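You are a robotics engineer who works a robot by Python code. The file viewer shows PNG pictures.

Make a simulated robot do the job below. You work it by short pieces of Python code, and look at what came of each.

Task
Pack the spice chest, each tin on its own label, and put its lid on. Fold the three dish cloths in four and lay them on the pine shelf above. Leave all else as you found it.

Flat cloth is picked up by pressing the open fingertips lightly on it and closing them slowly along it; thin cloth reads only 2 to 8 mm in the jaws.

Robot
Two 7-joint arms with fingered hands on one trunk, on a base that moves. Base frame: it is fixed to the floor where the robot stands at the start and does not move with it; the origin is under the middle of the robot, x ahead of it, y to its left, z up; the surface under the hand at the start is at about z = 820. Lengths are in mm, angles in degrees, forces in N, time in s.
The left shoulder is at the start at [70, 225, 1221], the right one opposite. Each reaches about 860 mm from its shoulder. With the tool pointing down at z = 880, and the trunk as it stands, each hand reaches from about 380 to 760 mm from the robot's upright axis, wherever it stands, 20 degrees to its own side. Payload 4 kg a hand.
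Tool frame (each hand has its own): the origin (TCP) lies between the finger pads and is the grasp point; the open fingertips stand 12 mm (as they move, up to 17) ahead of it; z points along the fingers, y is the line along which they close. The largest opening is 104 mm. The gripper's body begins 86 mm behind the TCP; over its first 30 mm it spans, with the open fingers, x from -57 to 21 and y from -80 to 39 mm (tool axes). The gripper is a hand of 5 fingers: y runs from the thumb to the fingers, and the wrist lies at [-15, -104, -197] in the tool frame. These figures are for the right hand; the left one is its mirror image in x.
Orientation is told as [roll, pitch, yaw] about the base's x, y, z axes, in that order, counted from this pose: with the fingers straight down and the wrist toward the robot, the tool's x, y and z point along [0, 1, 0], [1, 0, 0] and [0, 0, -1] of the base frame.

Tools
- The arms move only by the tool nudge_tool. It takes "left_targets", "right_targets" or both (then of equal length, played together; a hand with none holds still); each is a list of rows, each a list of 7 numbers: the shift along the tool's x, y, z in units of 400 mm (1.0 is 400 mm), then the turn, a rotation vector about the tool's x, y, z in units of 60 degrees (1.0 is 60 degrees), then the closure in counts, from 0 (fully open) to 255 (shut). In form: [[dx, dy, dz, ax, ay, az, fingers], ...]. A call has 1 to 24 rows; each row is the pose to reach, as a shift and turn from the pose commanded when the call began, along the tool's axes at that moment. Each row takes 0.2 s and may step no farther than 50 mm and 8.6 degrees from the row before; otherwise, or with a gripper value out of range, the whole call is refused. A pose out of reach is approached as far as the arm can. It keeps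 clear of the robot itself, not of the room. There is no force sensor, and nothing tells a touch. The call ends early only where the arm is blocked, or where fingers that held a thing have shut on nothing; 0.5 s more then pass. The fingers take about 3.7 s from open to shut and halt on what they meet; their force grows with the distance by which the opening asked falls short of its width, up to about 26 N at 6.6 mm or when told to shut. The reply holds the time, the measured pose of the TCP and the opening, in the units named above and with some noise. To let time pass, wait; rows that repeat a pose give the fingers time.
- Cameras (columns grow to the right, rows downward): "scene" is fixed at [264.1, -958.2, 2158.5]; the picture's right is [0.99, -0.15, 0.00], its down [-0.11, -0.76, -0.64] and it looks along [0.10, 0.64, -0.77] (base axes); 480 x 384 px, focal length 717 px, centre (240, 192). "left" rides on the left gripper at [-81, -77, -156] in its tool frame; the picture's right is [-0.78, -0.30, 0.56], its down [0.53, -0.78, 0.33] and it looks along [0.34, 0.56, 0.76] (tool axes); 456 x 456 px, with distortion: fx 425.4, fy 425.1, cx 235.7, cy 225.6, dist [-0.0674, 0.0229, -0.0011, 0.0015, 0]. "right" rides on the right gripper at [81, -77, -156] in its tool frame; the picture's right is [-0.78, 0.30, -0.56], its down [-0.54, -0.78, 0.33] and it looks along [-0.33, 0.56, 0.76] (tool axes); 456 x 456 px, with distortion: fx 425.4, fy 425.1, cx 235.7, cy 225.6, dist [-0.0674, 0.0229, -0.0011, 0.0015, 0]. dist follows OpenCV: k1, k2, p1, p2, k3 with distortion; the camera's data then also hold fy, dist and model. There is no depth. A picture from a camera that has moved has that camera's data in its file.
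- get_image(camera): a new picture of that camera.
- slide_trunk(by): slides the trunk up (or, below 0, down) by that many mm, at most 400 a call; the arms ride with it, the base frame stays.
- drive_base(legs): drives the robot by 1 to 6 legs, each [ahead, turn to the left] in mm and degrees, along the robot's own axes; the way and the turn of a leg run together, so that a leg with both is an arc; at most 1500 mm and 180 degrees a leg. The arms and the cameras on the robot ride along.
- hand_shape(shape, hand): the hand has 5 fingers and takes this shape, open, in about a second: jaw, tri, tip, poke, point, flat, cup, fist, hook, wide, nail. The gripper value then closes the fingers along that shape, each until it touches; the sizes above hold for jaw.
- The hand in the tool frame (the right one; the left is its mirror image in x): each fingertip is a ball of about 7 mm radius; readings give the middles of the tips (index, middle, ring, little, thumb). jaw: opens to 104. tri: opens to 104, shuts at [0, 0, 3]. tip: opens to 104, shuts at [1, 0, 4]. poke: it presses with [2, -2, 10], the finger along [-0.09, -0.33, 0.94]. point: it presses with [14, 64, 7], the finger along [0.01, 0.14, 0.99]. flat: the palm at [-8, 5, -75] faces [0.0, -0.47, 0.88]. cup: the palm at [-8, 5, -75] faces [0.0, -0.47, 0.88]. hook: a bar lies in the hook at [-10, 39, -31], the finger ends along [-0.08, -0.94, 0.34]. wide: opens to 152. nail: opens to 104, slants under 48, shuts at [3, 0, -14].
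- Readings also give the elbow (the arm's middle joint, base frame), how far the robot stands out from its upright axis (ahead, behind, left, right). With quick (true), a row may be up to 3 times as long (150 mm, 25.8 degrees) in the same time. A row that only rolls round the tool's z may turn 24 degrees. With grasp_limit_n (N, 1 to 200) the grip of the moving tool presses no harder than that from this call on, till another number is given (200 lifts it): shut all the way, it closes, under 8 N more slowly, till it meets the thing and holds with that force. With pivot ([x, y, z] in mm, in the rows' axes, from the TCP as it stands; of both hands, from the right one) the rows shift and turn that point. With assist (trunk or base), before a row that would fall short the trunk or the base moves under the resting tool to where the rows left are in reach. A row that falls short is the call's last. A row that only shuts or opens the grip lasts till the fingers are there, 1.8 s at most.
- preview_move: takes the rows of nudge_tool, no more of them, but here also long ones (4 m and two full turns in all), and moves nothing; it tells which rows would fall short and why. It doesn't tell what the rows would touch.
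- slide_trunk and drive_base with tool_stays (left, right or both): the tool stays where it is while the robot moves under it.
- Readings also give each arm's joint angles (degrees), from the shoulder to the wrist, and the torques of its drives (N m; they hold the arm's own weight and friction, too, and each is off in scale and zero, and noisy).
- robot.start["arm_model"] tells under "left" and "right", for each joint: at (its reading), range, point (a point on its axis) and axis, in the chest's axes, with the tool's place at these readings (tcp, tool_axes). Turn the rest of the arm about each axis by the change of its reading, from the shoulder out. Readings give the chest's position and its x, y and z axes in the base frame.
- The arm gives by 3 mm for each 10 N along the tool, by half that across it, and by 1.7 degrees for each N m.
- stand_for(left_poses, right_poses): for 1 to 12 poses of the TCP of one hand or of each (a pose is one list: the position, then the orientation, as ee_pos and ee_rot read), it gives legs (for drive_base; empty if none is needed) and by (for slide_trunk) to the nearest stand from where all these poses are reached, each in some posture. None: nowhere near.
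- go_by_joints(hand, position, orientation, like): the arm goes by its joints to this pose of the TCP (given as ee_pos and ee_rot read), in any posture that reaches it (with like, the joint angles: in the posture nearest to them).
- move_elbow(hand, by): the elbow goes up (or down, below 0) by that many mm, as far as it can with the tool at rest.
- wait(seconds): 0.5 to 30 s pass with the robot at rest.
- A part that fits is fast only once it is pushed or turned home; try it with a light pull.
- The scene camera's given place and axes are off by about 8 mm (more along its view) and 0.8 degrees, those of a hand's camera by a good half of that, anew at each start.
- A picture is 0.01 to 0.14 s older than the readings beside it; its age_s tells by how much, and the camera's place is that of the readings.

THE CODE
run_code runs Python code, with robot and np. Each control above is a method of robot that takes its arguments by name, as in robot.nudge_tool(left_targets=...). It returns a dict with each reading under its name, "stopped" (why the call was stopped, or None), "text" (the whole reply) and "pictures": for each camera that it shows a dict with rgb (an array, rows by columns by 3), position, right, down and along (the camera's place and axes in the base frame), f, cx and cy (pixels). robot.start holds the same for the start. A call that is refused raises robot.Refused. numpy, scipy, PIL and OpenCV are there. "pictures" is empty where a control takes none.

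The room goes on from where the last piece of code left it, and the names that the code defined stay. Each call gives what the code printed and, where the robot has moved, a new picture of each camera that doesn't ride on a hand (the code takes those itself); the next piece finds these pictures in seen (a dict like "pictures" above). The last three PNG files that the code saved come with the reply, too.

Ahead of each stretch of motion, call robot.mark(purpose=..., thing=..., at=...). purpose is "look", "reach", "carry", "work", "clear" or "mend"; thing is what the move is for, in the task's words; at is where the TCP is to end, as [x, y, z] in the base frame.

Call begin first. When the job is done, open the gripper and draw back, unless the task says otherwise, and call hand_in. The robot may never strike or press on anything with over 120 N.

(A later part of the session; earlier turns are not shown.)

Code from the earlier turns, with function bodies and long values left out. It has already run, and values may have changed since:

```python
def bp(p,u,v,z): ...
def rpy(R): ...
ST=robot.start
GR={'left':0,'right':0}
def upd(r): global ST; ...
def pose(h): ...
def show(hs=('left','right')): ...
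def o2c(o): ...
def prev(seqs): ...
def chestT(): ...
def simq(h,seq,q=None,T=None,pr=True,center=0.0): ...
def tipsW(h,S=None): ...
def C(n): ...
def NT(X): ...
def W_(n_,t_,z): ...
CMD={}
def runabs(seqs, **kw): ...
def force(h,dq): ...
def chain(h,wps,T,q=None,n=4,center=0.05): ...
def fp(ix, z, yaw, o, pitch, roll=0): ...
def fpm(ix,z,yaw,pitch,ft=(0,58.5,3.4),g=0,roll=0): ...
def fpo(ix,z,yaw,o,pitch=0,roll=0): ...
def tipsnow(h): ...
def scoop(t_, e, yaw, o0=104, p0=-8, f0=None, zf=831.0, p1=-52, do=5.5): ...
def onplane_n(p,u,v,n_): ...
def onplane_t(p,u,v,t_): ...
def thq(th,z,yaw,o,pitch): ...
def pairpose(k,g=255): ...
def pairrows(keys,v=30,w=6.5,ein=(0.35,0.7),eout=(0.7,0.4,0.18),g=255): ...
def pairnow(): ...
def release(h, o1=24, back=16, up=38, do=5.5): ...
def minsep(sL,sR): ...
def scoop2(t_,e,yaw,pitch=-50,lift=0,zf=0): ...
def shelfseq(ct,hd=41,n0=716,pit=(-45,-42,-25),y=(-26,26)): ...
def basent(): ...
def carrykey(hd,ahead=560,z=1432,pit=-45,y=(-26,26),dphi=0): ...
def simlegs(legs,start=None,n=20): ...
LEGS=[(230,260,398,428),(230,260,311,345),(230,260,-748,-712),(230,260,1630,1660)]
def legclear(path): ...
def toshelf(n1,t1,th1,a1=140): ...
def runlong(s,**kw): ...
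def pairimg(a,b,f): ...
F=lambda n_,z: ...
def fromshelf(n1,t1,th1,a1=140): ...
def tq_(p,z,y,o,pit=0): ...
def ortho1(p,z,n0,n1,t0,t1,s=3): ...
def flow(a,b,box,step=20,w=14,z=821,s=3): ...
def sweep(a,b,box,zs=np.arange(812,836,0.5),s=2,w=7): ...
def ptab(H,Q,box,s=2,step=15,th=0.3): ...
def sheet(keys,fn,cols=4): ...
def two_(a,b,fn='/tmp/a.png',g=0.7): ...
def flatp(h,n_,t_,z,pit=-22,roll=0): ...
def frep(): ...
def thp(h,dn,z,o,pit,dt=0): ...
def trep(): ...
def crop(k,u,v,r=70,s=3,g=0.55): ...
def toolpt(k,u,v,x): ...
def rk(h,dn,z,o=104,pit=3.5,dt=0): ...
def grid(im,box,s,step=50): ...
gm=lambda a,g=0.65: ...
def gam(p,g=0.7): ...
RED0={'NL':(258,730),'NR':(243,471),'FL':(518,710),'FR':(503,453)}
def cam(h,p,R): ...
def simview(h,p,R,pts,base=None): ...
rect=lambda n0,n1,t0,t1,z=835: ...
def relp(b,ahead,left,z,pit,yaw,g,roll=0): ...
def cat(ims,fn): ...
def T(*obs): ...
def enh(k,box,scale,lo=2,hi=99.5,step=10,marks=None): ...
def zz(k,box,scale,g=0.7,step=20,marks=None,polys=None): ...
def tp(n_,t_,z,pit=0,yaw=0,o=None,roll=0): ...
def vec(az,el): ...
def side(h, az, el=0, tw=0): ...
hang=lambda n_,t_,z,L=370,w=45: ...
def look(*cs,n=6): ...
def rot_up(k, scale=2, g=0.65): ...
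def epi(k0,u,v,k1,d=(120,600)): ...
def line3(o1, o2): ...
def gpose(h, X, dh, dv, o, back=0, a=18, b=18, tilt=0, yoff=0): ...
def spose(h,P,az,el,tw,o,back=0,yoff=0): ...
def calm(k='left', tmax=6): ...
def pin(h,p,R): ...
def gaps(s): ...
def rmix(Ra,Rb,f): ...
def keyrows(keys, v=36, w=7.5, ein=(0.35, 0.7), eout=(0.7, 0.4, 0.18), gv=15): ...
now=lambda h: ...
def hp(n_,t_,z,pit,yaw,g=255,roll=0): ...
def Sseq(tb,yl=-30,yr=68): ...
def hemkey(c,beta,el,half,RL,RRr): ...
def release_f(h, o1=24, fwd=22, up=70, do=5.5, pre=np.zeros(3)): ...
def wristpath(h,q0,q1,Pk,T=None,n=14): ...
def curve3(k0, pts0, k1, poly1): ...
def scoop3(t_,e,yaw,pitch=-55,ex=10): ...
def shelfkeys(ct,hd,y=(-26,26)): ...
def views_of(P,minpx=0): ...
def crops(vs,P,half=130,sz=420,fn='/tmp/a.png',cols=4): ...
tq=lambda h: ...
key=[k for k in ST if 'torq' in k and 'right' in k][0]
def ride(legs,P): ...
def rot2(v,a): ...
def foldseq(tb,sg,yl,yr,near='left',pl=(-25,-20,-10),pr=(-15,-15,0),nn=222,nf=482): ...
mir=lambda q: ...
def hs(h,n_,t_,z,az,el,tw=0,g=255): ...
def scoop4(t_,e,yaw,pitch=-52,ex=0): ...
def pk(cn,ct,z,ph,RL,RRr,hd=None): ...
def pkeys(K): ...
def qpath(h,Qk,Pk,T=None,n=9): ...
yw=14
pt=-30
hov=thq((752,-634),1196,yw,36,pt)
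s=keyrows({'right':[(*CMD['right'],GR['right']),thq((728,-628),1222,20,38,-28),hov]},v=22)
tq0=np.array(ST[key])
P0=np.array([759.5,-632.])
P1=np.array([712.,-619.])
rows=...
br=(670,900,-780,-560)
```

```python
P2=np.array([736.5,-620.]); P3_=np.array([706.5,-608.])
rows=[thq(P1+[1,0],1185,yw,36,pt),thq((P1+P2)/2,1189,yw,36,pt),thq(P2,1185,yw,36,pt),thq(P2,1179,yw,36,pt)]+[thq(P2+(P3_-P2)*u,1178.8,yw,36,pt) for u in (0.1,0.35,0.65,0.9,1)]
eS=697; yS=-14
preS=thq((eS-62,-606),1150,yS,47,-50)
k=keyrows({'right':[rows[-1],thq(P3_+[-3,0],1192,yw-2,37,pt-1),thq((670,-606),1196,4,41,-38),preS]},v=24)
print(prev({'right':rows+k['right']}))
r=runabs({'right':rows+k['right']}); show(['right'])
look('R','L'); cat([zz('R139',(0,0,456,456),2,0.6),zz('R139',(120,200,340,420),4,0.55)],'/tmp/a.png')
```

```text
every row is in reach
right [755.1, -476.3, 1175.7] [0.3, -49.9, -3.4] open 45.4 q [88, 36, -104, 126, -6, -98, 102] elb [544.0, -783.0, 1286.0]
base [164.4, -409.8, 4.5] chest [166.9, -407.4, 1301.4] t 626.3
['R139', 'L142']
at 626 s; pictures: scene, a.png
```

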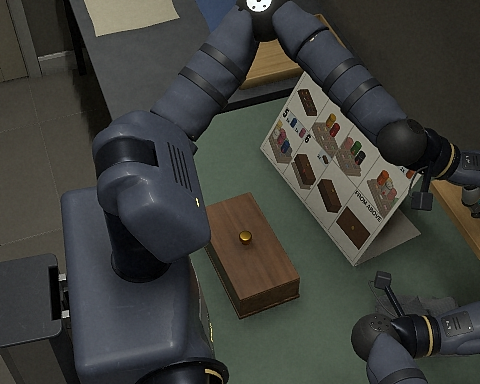

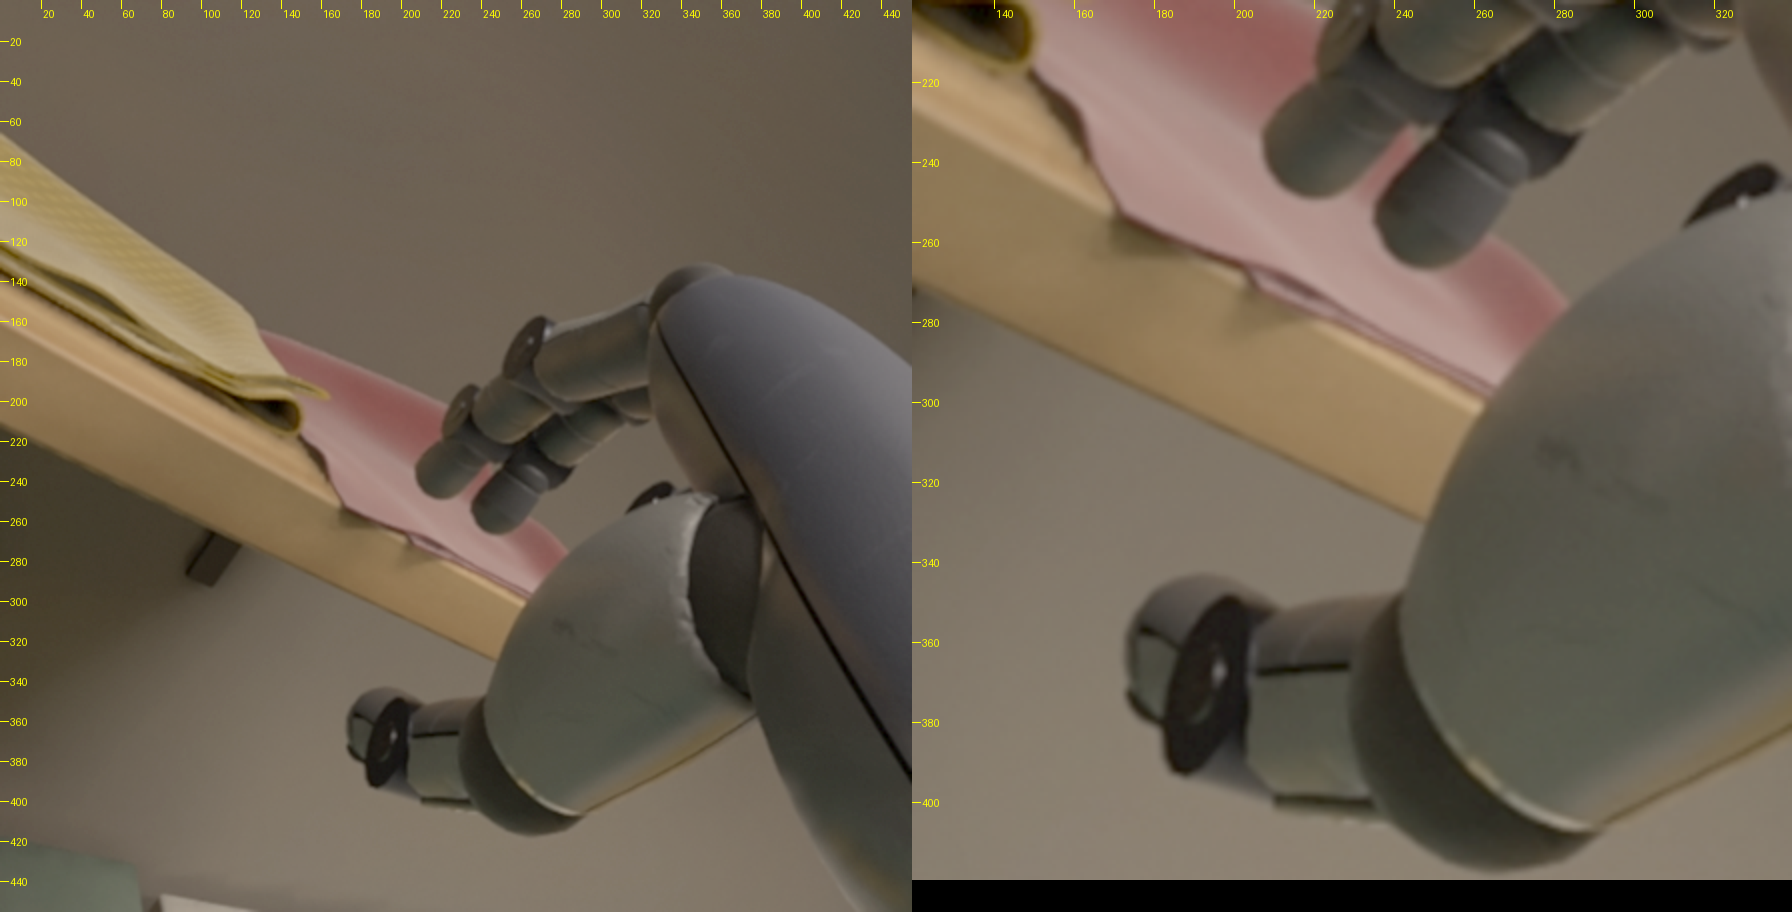

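```python
print(NT(np.array(C('R139')['position'])).round())
for z in (1170,1173,1176,1179): print(z,NT(bp(C('R139'),171.5,252.5,z)).round(1),NT(bp(C('R139'),205.5,271,z)).round(1),'edge',NT(bp(C('R139'),120,229,z)).round(1))
print(onplane_n(C('R139'),120,229,697),onplane_n(C('R139'),120,272,697))
look('S'); cat([zz('L142',(228,0,456,228),4,0.6)],'/tmp/a.png')
```

```text
[[ 504. -495. 1215.]]
1170 [[ 699.2 -603.2 1170. ]] [[ 699.  -627.7 1170. ]] edge [[ 691.  -568.9 1170. ]]
1173 [[ 686.3 -596.1 1173. ]] [[ 686.1 -618.9 1173. ]] edge [[ 678.7 -564.  1173. ]]
1176 [[ 673.4 -588.9 1176. ]] [[ 673.2 -610.1 1176. ]] edge [[ 666.4 -559.1 1176. ]]
1179 [[ 660.6 -581.8 1179. ]] [[ 660.4 -601.4 1179. ]] edge [[ 654.  -554.2 1179. ]]
[ 697.  -571.2 1168.6] [ 697.  -584.2 1148.9]
['S77']
at 626 s; pictures: a.png
```

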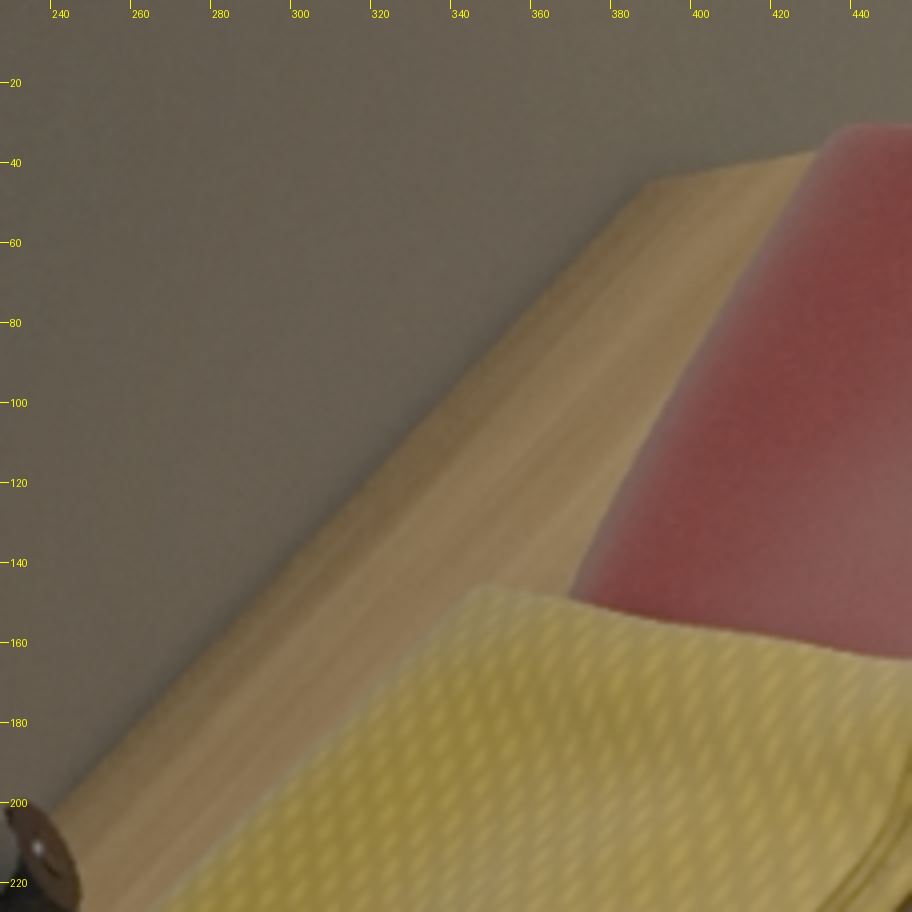

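```python
rows=[thq((eS-52,-605),1149,yS,47,-50),thq((eS-38,-603),1149,yS,46,-50),thq((eS-26,-602),1149,yS,45,-50),thq((eS-21,-602),1149,yS,44,-50)]
robot.mark(purpose='mend',thing='red cloth (not a dish cloth; to be put back)',at=rows[-1][0].tolist())
r=runabs({'right':rows}); look('R'); cat([zz('R140',(120,200,340,420),4,0.55)],'/tmp/a.png')
```

```text
['R140']
at 627 s; pictures: scene, a.png
```

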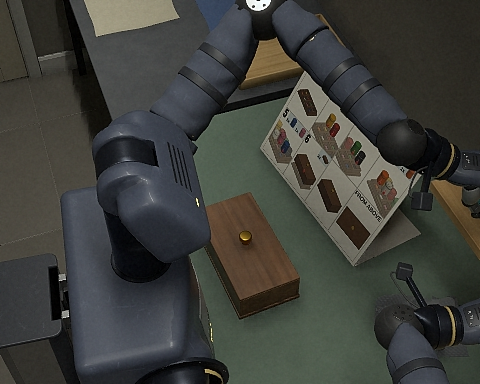

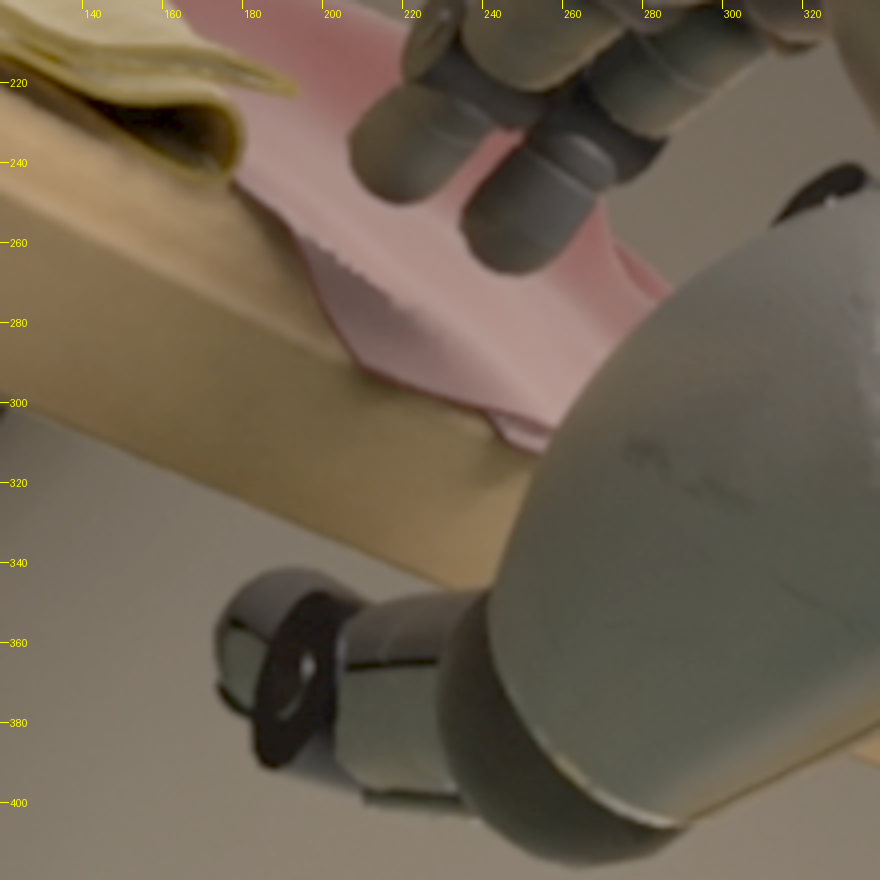

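```python
print('NR',T(('R139',171.5,252.7),('R140',209.5,290)))
print('FR',T(('R139',205.5,271),('R140',245.5,310.5)))
print('yellow tip',T(('R139',164,197.5),('R140',194,222)),T(('R139',164,197.5),('R137',(1143-912)/2,654/2)))
cat([zz('R139',(150,220,240,290),8,0.55,10),zz('R140',(180,255,270,325),8,0.55,10)],'/tmp/a.png')
```

```text
NR (array([ 694. , -600.4, 1171.4]), array([0.3, 0.3]))
FR (array([ 691.4, -622.4, 1171.6]), array([0.2, 0.2]))
yellow tip (array([ 739.8, -599.7, 1188. ]), array([0.1, 0.1])) (array([ 740.5, -600.3, 1187.8]), array([0.3, 0.3]))
at 627 s; pictures: a.png
```

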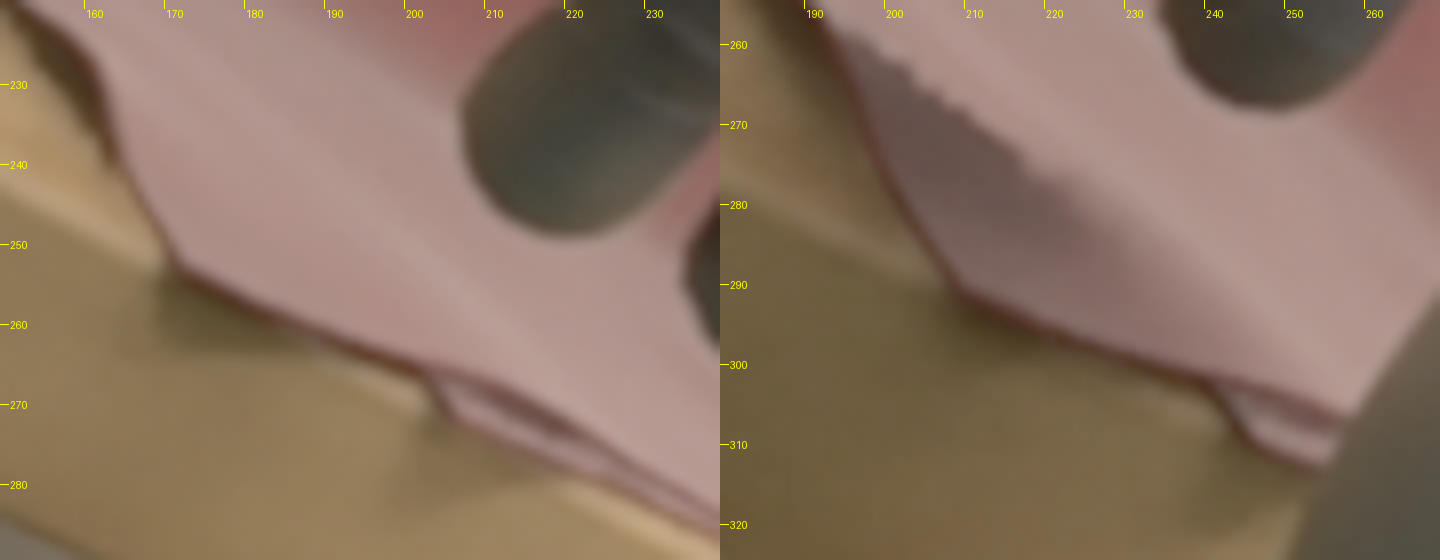

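```python
def tf(tn,tz,fn,fz,t_,yaw):
    dn=(fn-tn)/np.cos(np.radians(yaw)); dz=fz-tz; d=np.hypot(dn,dz); return thq((tn,t_),tz,yaw,max(0,d-14.5),-np.degrees(np.arctan2(dz,dn)))
yS=-8; tS=-609.5
seq=[(682,1149,718,1190,-605),(686,1149,722,1184,-608),(687,1149,722,1179.5,tS),(687.5,1149.5,721,1178.3,tS),(688,1152,716,1178.3,tS),(688,1155,711,1178.3,tS),(688,1158,706,1178.3,tS),(688,1160.5,702,1178.3,tS)]
rows=[tf(a,b,c_,d,t_,yS) for a,b,c_,d,t_ in seq]; rows[0]=tf(*seq[0][:4],-605,-11)
print([round(rpy(x[1])[1]) for x in rows],prev({'right':rows}))
r=runabs({'right':rows}); print(force('right',np.array(ST[key])-tq0).round(1),NT(tipsW('right')).round(1))
look('R'); cat([zz('R141',(120,200,340,420),4,0.55)],'/tmp/a.png')
```

```text
[-48, -44, -41, -40, -43, -45, -48, -52] every row is in reach
[11.3  5.4  3. ] [[ 704.  -602.8 1179.4]
 [ 701.4 -620.6 1180.3]
 [ 640.8 -628.5 1202.9]
 [ 634.1 -638.5 1205. ]
 [ 688.2 -609.5 1163.9]]
['R141']
at 630 s; pictures: scene, a.png
```

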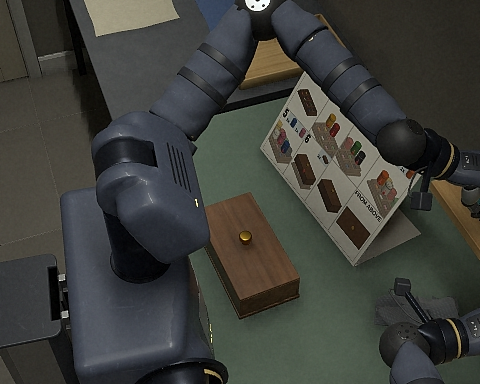

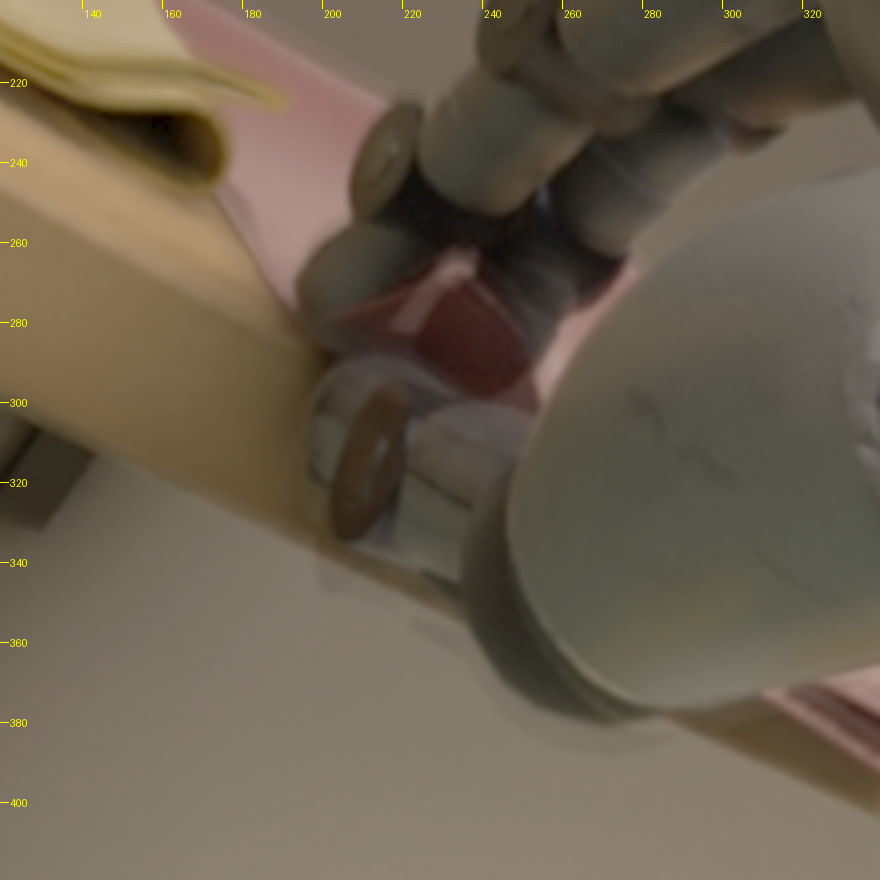

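```python
calm('right'); look('R'); cat([zz('R142',(160,220,300,360),6,0.5)],'/tmp/a.png')
```

```text
['R142']
at 630 s; pictures: a.png
```

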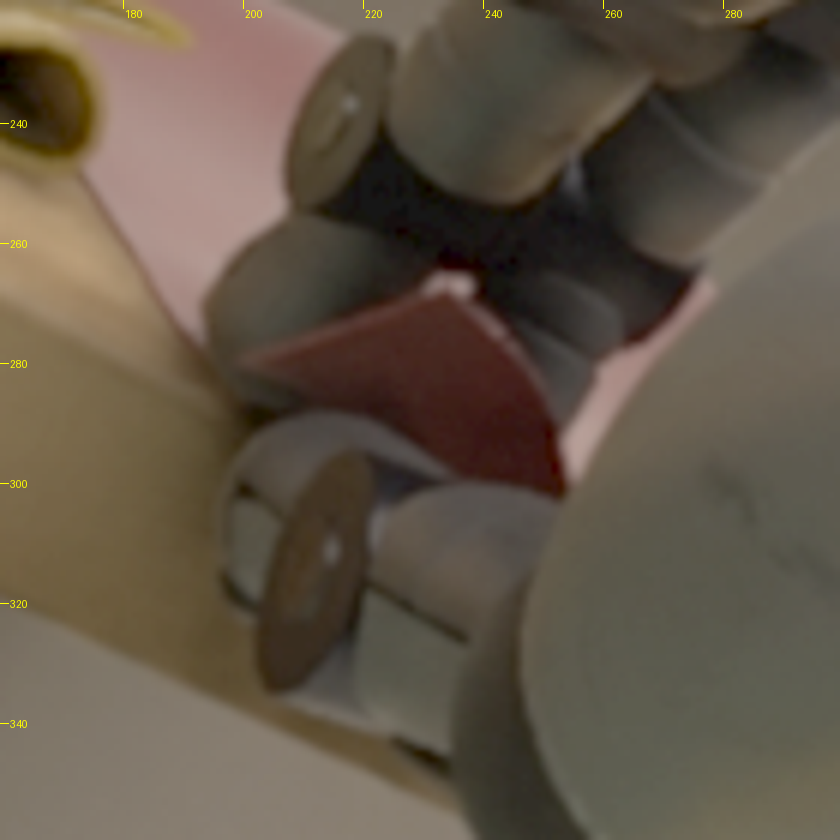

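```python
rows=[tf(688,1163,699,1178.3,tS,yS),tf(687,1166.5,695.5,1179,tS,yS),tf(685.5,1169,693.5,1181,tS,yS)]
rows=rows+[rows[-1]]*2
r=runabs({'right':rows},grasp_limit_n=12); calm('right'); show(['right'])
look('R'); cat([zz('R143',(160,220,300,360),6,0.5)],'/tmp/a.png')
```

```text
right [788.4, -469.2, 1177.1] [-0.1, -55.8, 3.0] open 2.5 q [87, 38, -106, 120, -15, -86, 104] elb [537.0, -795.0, 1279.0]
base [164.4, -409.8, 4.5] chest [166.6, -407.5, 1300.8] t 631.6
['R143']
at 632 s; pictures: scene, a.png
```

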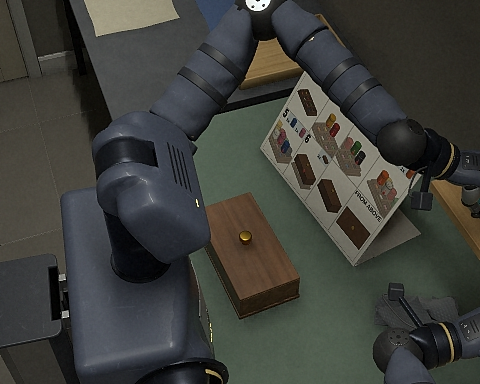

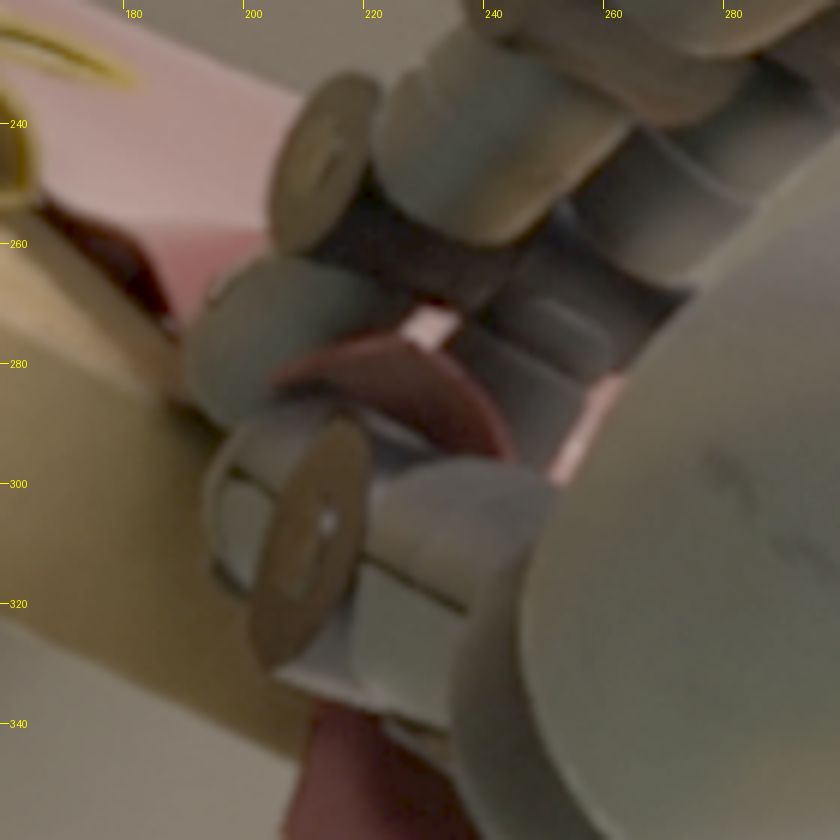

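```python
look('R','L','S'); two_('L143','R144',g=0.6)
```

```text
['R144', 'L143', 'S78']
at 632 s; pictures: a.png
```

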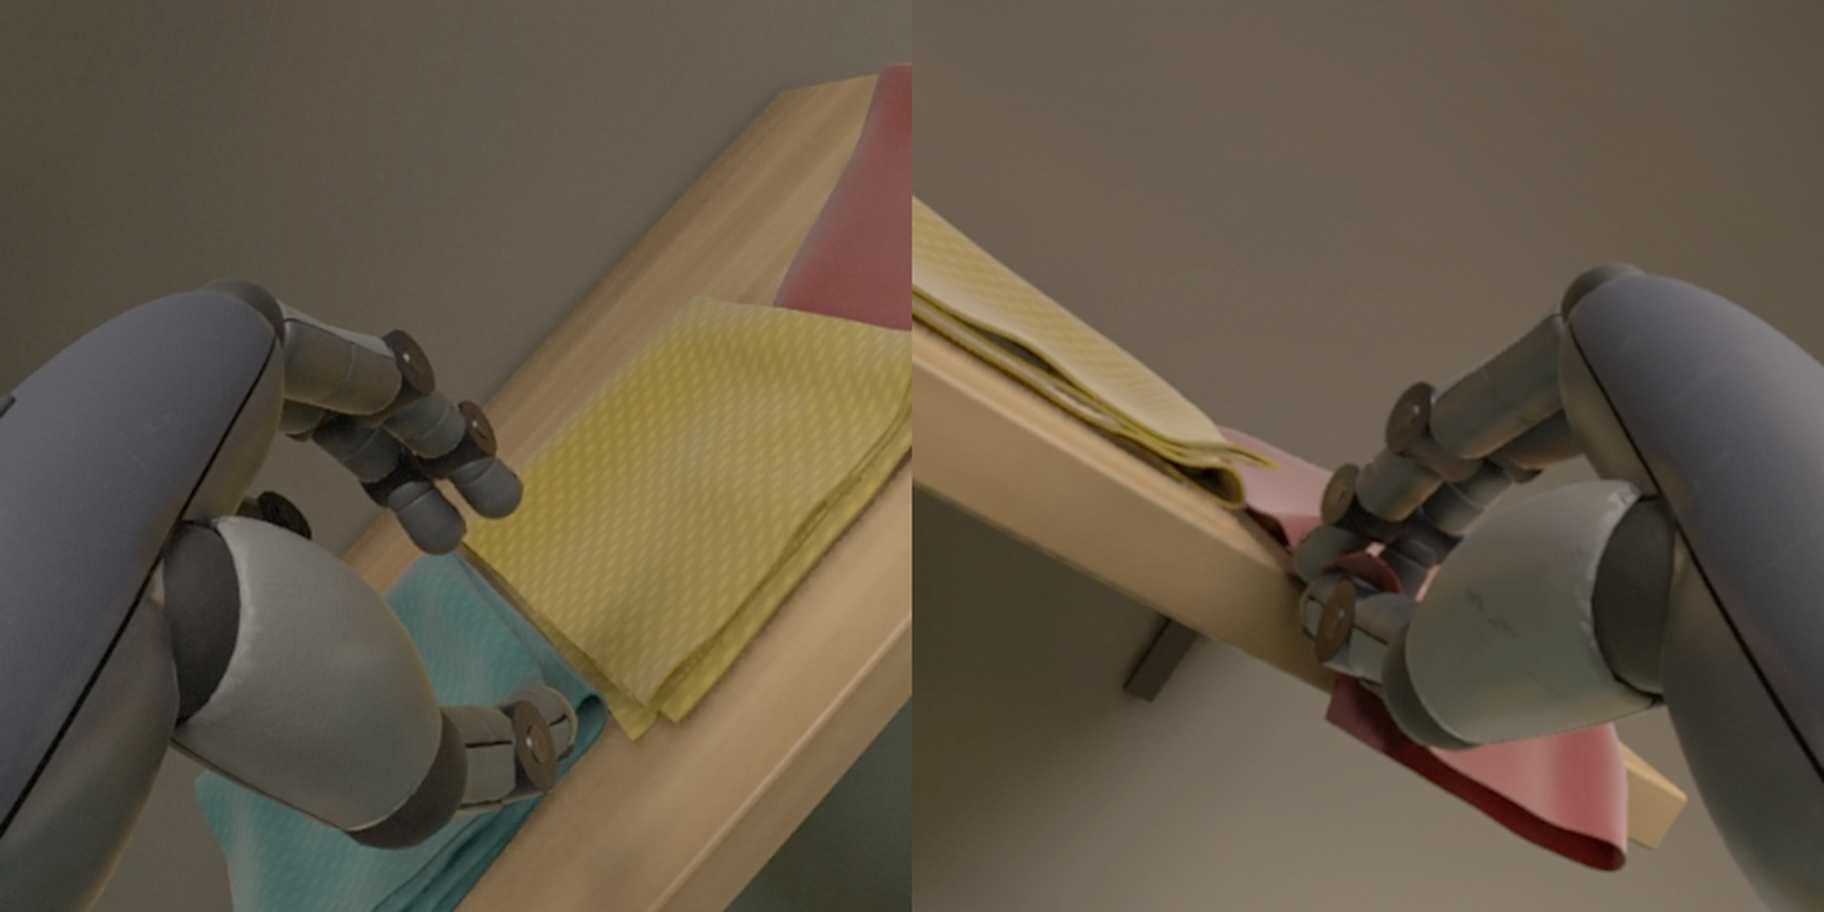

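```python
KR=[(*CMD['right'],255),hp(686,-620,1215,-53,-4),hp(680,-640,1300,-48,4),hp(650,-630,1400,-45,14),hp(625,-590,1425,-45,20)]
KL=[now('left'),tp(690,-440,1258,-30,-30,38),tp(645,-410,1260,-40,-38,36),tp(610,-380,1250,-48,-46,34),tp(590,-365,1240,-52,-50,32)]
s=keyrows({'left':KL,'right':KR},v=24); print(len(s['left']),min(minsep(s['left'],s['right'])),prev(s))
Tn=chestT(); chain('left',[(str(i),k) for i,k in enumerate(KL)],Tn); chain('right',[(str(i),k) for i,k in enumerate(KR)],Tn)
cat([simview('left',*KL[-1][:2],[((255,0,0),[W_(625,-590,1425),W_(625,-590,1180)]),((255,255,0),[W_(625,-590,1180),W_(625,-590,1060)])])],'/tmp/a.png')
```

```text
15 80 every row is in reach
l 0        [ 713. -453. 1255.] q [114, 36, -104, 107, 49, -51, 74] marg 36 elb [ 457.  -66. 1407.] wr [ 558. -359. 1386.]  0 0
l 1        [ 690. -440. 1258.] q [98, 43, -86, 115, 43, -56, 64] marg 29 elb [ 456.  -34. 1338.] wr [ 534. -332. 1377.]  0 0
l 2        [ 645. -410. 1260.] q [85, 56, -76, 128, 33, -46, 62] marg 16 elb [ 409.   24. 1289.] wr [ 491. -271. 1344.]  0 0
l 3        [ 610. -380. 1250.] q [71, 69, -68, 134, 25, -27, 62] marg 10 elb [ 347.   68. 1264.] wr [ 470. -214. 1304.]  0 0
l 4        [ 590. -365. 1240.] q [58, 74, -60, 135, 16, -16, 67] marg 8 elb [ 312.   85. 1253.] wr [ 460. -187. 1279.]  0 0
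r 0        [ 688. -610. 1177.] q [75, 40, -93, 120, -20, -83, 96] marg 24 elb [ 365. -886. 1233.] wr [ 466. -594. 1200.]  0 0
r 1        [ 684. -620. 1219.] q [68, 44, -74, 124, -11, -74, 81] marg 20 elb [ 341. -902. 1211.] wr [ 463. -620. 1254.]  0 0
r 2        [ 678. -640. 1304.] q [77, 51, -64, 124, 17, -65, 67] marg 20 elb [ 322. -930. 1261.] wr [ 463. -670. 1358.]  0 0
r 3        [ 648. -630. 1404.] q [92, 52, -59, 119, 47, -61, 52] marg 24 elb [ 316. -936. 1320.] wr [ 445. -697. 1469.]  0 0
r 4        [ 623. -591. 1429.] q [97, 50, -58, 120, 53, -62, 51] marg 23 elb [ 327. -926. 1338.] wr [ 428. -678. 1494.]  0 0
at 632 s; pictures: scene, a.png
```

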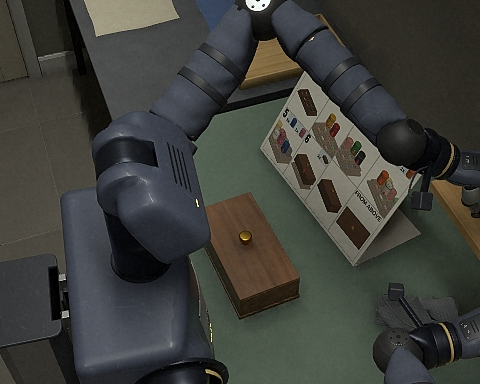

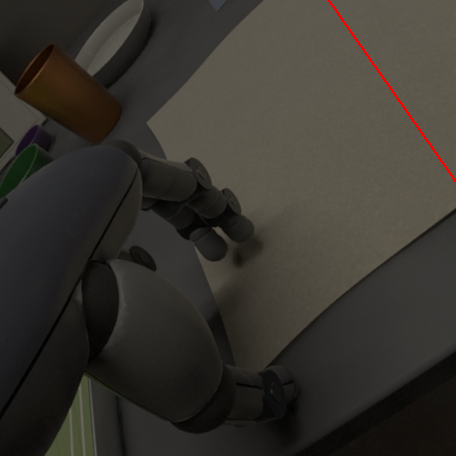

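```python
KL=[now('left'),tp(695,-435,1258,-28,-34,38),tp(660,-400,1256,-33,-50,36),tp(630,-365,1245,-37,-64,34),tp(615,-345,1232,-40,-72,32)]
s=keyrows({'left':KL,'right':KR},v=24); pv=prev(s); print(len(s['left']),min(minsep(s['left'],s['right'])),pv)
if pv.startswith('every'):
    robot.mark(purpose='mend',thing='red cloth (not a dish cloth; to be put back)',at=s['right'][-1][0].tolist())
    r=runabs(s); show(); calm('left')
look('L','R','S'); two_('L144','R145',g=0.6)
```

```text
15 96 every row is in reach
left [668.2, -222.8, 1232.4] [0.0, -39.9, -61.3] open 33.3 q [136, 61, -145, 112, 23, 27, 74] elb [326.0, 115.0, 1411.0]
right [722.6, -462.7, 1429.5] [-0.3, -44.9, 30.9] open 2.8 q [126, 54, -94, 120, 54, -46, 66] elb [442.0, -868.0, 1425.0]
base [164.4, -409.8, 4.5] chest [166.8, -407.6, 1301.6] t 635.2
['L144', 'R145', 'S79']
at 638 s; pictures: scene, a.png
```

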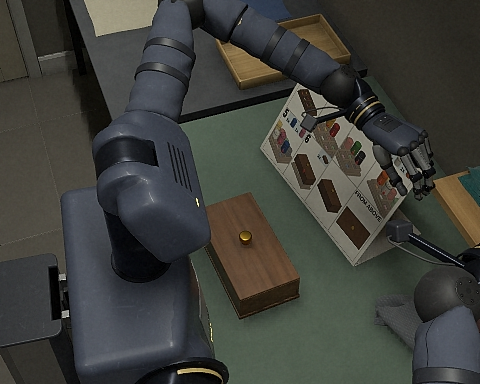

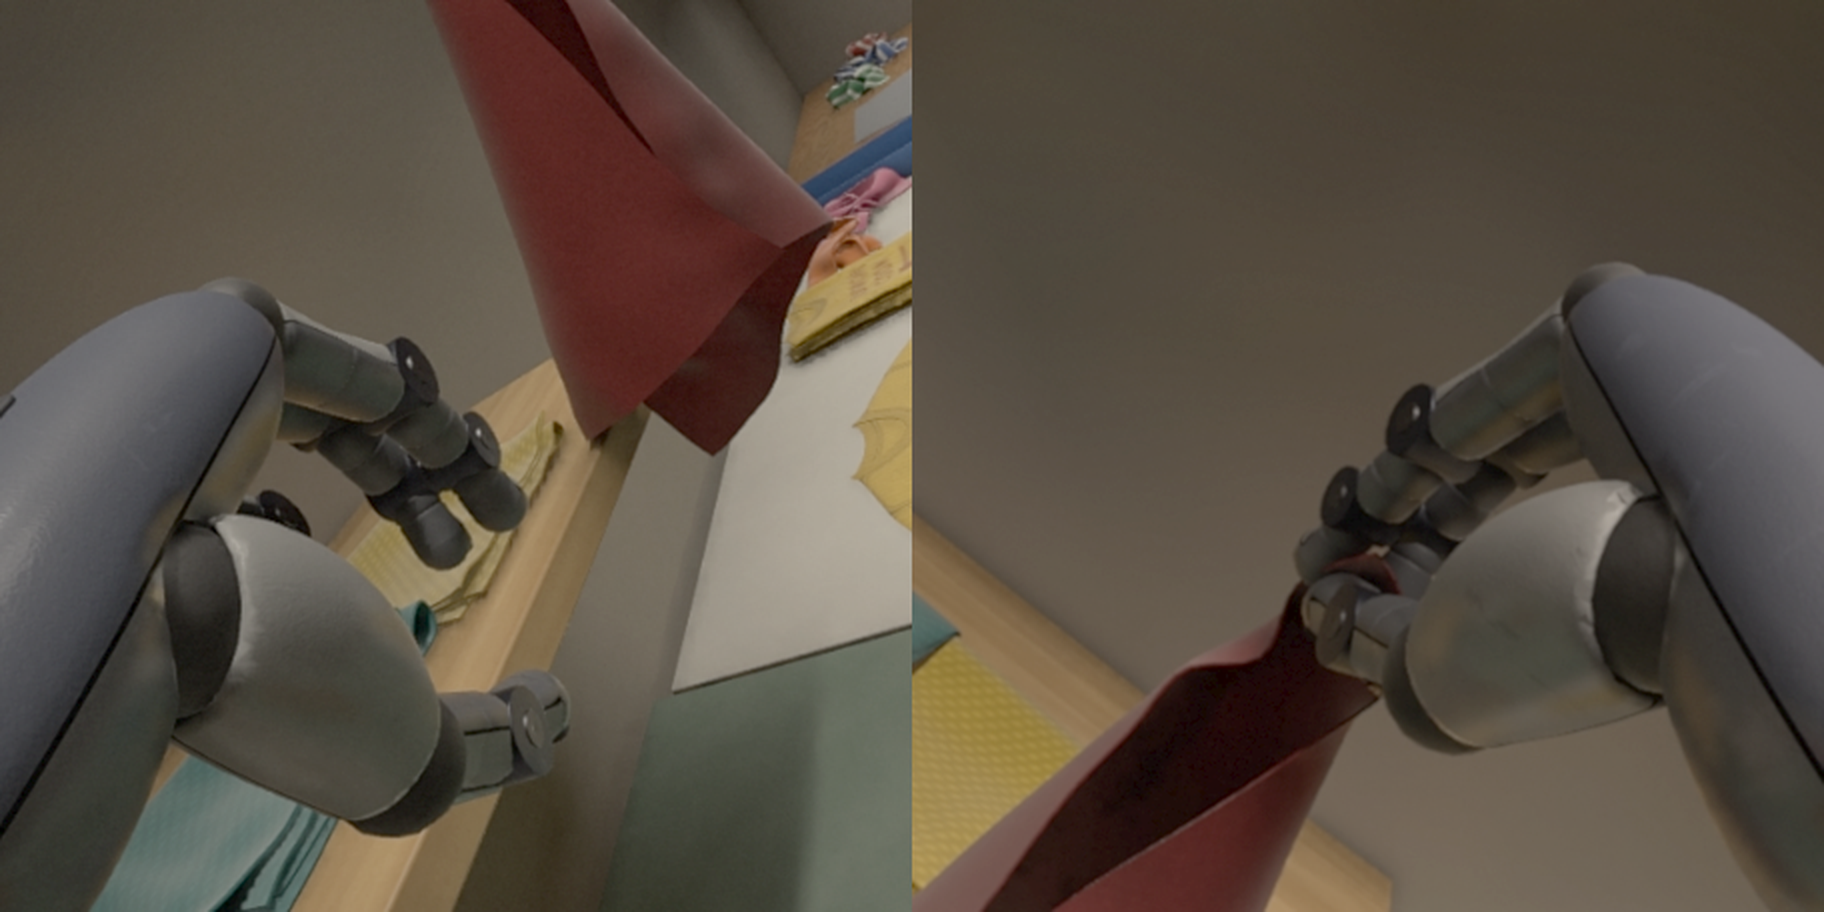

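```python
legs=fromshelf(-235,640,-4,a1=60); P=simlegs(legs); print(legs,P[::10].round(),P[-1].round(),legclear(P),LEGS)
for u in (5,10,15,20,40,45,50,55,60):
    a,b,th=P[u]; a0,b0,th0=P[0]
    print(u,[ (np.array([a,b])+rot2(np.array(x)-[a0,b0],th-th0)).round().tolist() for x in ([625,-590],[615,-345],[342,52])])
cat([zz('S0',(60,0,380,150),5,0.6)],'/tmp/a.png'); print(RED0 if not isinstance(RED0,np.ndarray) or RED0.size<50 else RED0.shape)
```

```text
[[-463.1, -83.7], [-718.2, 0.0], [-60.0, 86.0]] [[  84. -433.   -6.]
 [-117. -330.  -48.]
 [-198. -118.  -90.]
 [-197.  241.  -90.]
 [-197.  600.  -90.]
 [-208.  627.  -47.]
 [-234.  640.   -4.]] [-234.  640.   -4.] [157, 157, 44, 821] [(230, 260, 398, 428), (230, 260, 311, 345), (230, 260, -748, -712), (230, 260, 1630, 1660)]
5 [[423.0, -739.0], [501.0, -507.0], [388.0, -39.0]]
10 [[181.0, -807.0], [337.0, -618.0], [399.0, -140.0]]
15 [[-69.0, -784.0], [145.0, -663.0], [373.0, -238.0]]
20 [[-294.0, -673.0], [-52.0, -636.0], [313.0, -321.0]]
40 [[-294.0, 46.0], [-51.0, 82.0], [314.0, 397.0]]
45 [[-86.0, 64.0], [126.0, 187.0], [350.0, 613.0]]
50 [[100.0, 156.0], [252.0, 348.0], [304.0, 827.0]]
55 [[239.0, 311.0], [310.0, 545.0], [183.0, 1010.0]]
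60 [[312.0, 505.0], [292.0, 750.0], [4.0, 1135.0]]
{'NL': (258, 730), 'NR': (243, 471), 'FL': (518, 710), 'FR': (503, 453)}
at 638 s; pictures: a.png
```

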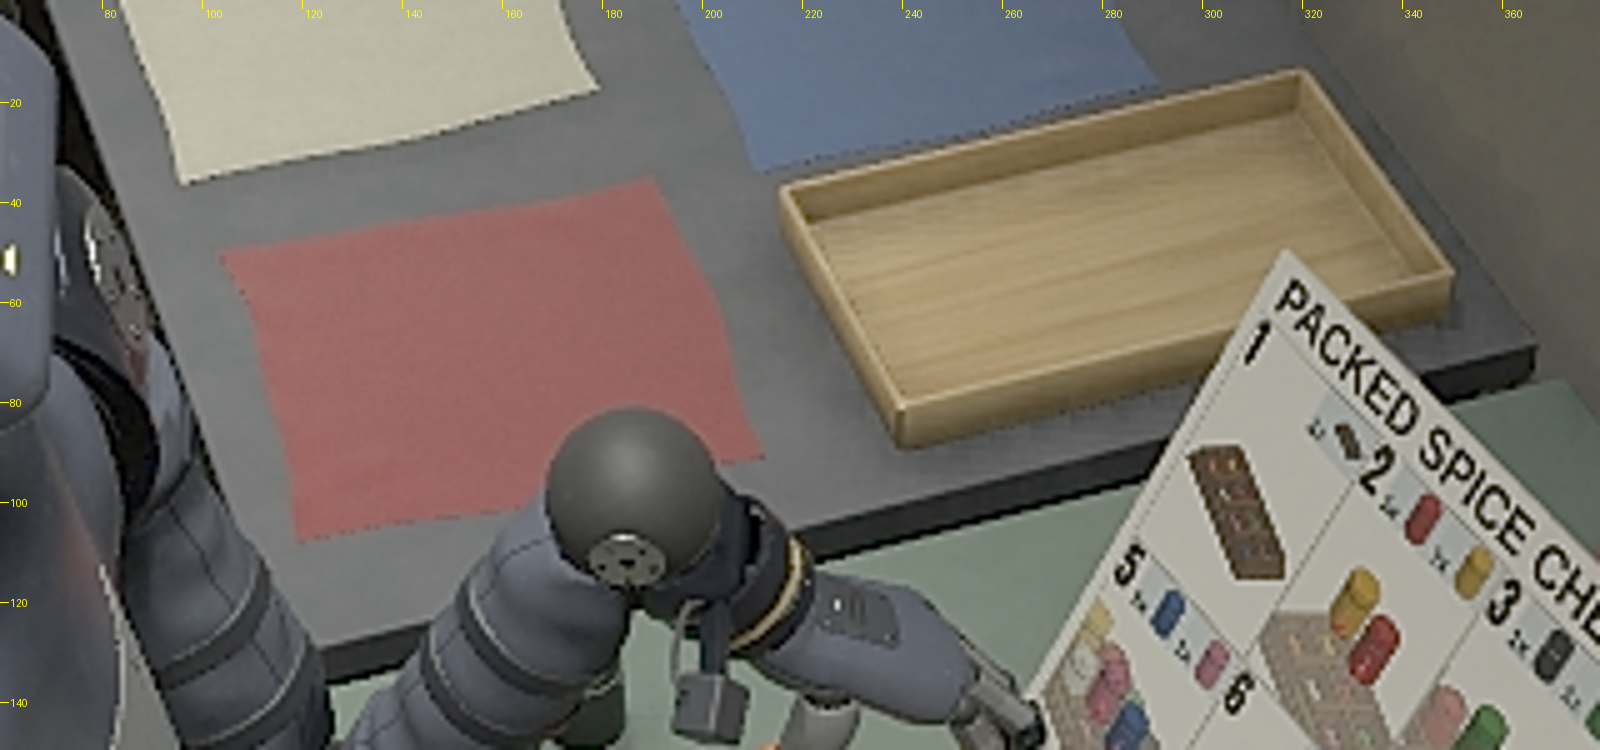

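```python
robot.mark(purpose='mend',thing='red cloth (not a dish cloth; to be put back)',at=W_(312,505,1425).tolist())
r=upd(robot.drive_base(legs=legs)); CMD.clear(); print(np.round(basent(),1)); show()
for h in ('left','right'): print(NT(pin(h,*pose(h))).round())
calm('left'); look('L','R','S'); two_('L145','R146',g=0.6)
```

```text
[-224.7  643.    -4. ]
left [149.0, 794.3, 1232.5] [-0.1, -40.0, -58.9] open 33.3 q [136, 61, -144, 112, 23, 27, 74] elb [-206.0, 1119.0, 1411.0]
right [212.9, 557.5, 1429.1] [-0.1, -45.0, 33.2] open 2.8 q [126, 54, -94, 120, 54, -46, 66] elb [-51.0, 140.0, 1424.0]
base [-341.6, 589.3, 6.8] chest [-344.7, 590.4, 1301.6] t 649.6
[[ 296.  751. 1228.]]
[[ 316.  508. 1425.]]
['L145', 'R146', 'S80']
at 653 s; pictures: scene, a.png
```

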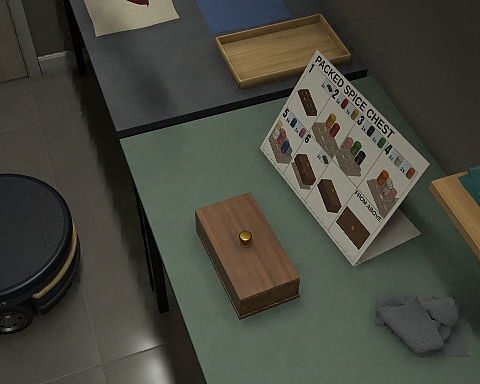

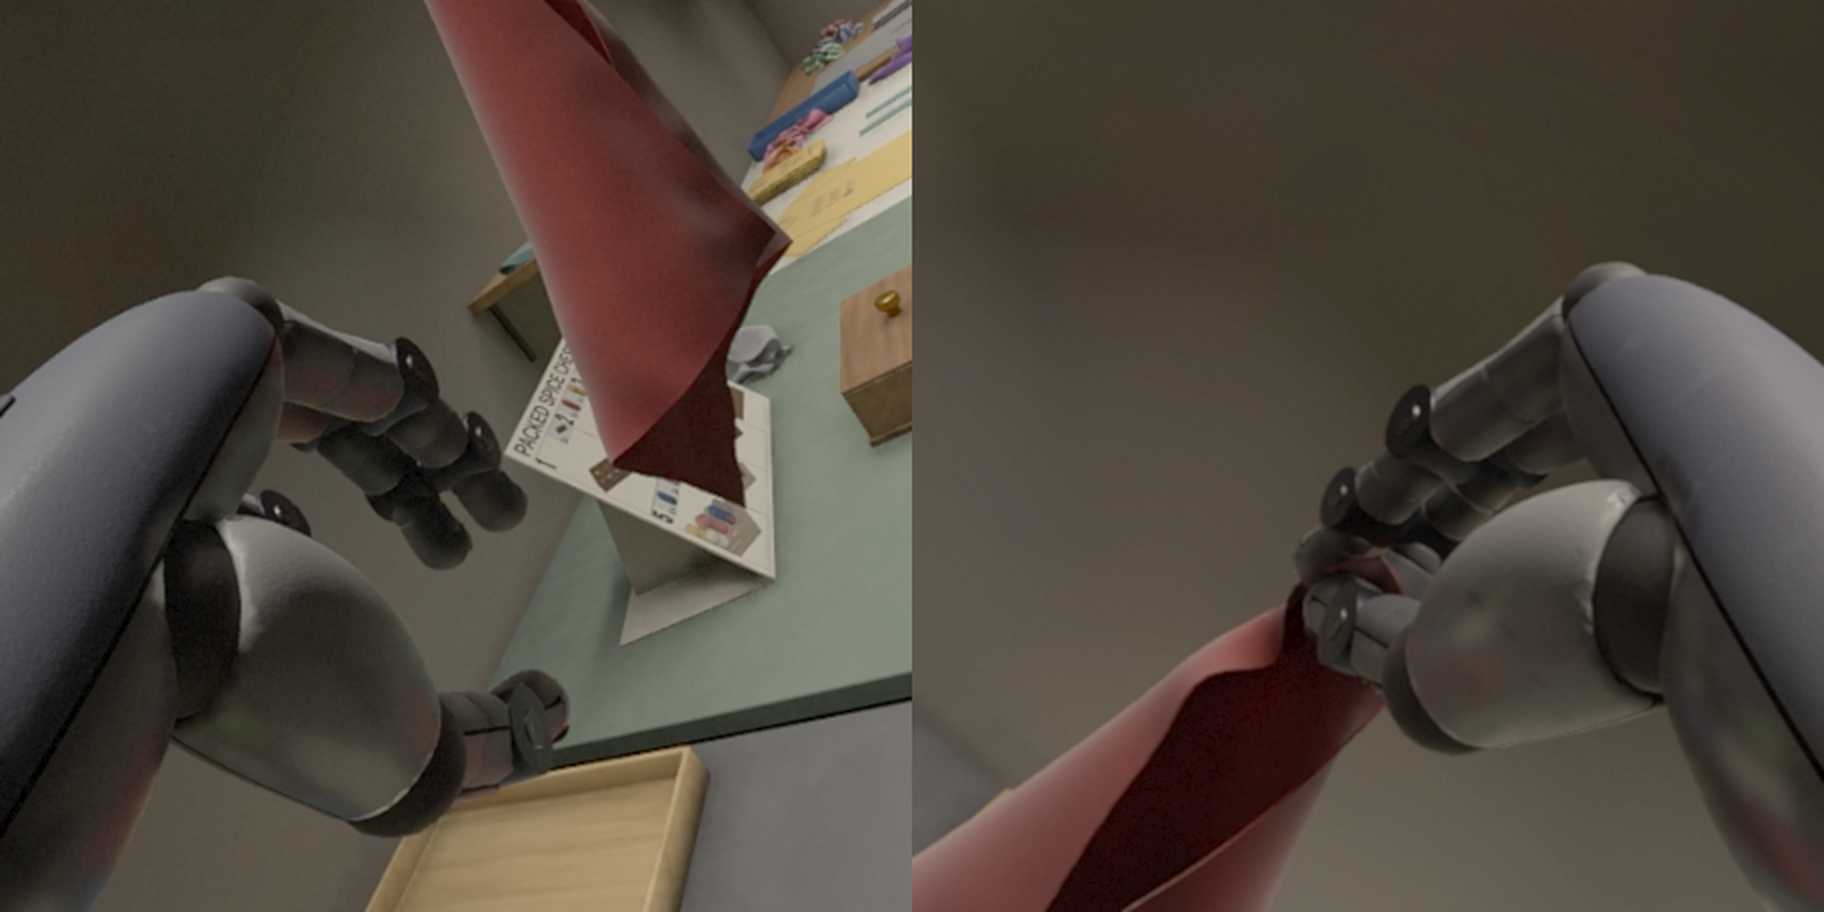

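```python
KR=[now('right'),hp(355,545,1390,-45,12),hp(405,600,1330,-46,-4),hp(420,625,1300,-46,-16)]
g=o2c(32)
KL=[now('left'),(*hs('left',270,775,1190,-58,-35,40)[:2],g),(*hs('left',250,760,1125,-42,-20,15)[:2],g),(*hs('left',250,715,1075,-30,-10,0)[:2],g)]
s=keyrows({'left':KL,'right':KR},v=26); print(len(s['left']),min(minsep(s['left'],s['right'])),prev(s))
for h in s: print([q.round().astype(int).tolist() for q,W,ep,er in simq(h,s[h],pr=False,center=0.01)][::2])
cat([simview('left',*KL[-1][:2],[((255,0,0),[W_(420,625,1300),W_(380,640,1060)]),((255,255,0),[W_(380,640,1060),W_(430,625,940)])])],'/tmp/a.png')
```

```text
20 176 left hand would fall short: row 12, 13, 14, 15, 16 (row 12: joint 4 at its end (1 is at the shoulder); short by 13.0 mm and 7.0 degrees; another posture of the arm reaches the last pose; with assist the robot looks for a place from which the rows are in reach)
[[132, 65, -138, 113, 14, 24, 83], [127, 72, -133, 119, 4, 13, 99], [125, 77, -131, 127, 7, 0, 103], [98, 82, -106, 133, 8, -14, 107], [80, 82, -92, 139, -6, -29, 126], [67, 79, -87, 144, -15, -46, 140], [99, 66, -134, 144, -29, -70, 169], [69, 59, -111, 144, -32, -88, 169], [38, 47, -84, 138, -41, -94, 164], [17, 35, -66, 133, -51, -89, 158]]
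[[123, 54, -90, 120, 54, -47, 65], [119, 53, -86, 120, 53, -51, 64], [115, 50, -83, 120, 49, -55, 66], [112, 47, -81, 119, 44, -60, 69], [109, 42, -81, 118, 38, -65, 72], [106, 36, -81, 116, 32, -72, 76], [103, 28, -83, 112, 25, -80, 81], [101, 20, -86, 106, 20, -87, 85], [100, 13, -88, 99, 17, -94, 88], [99, 9, -89, 95, 16, -98, 89]]
at 653 s; pictures: scene, a.png
```

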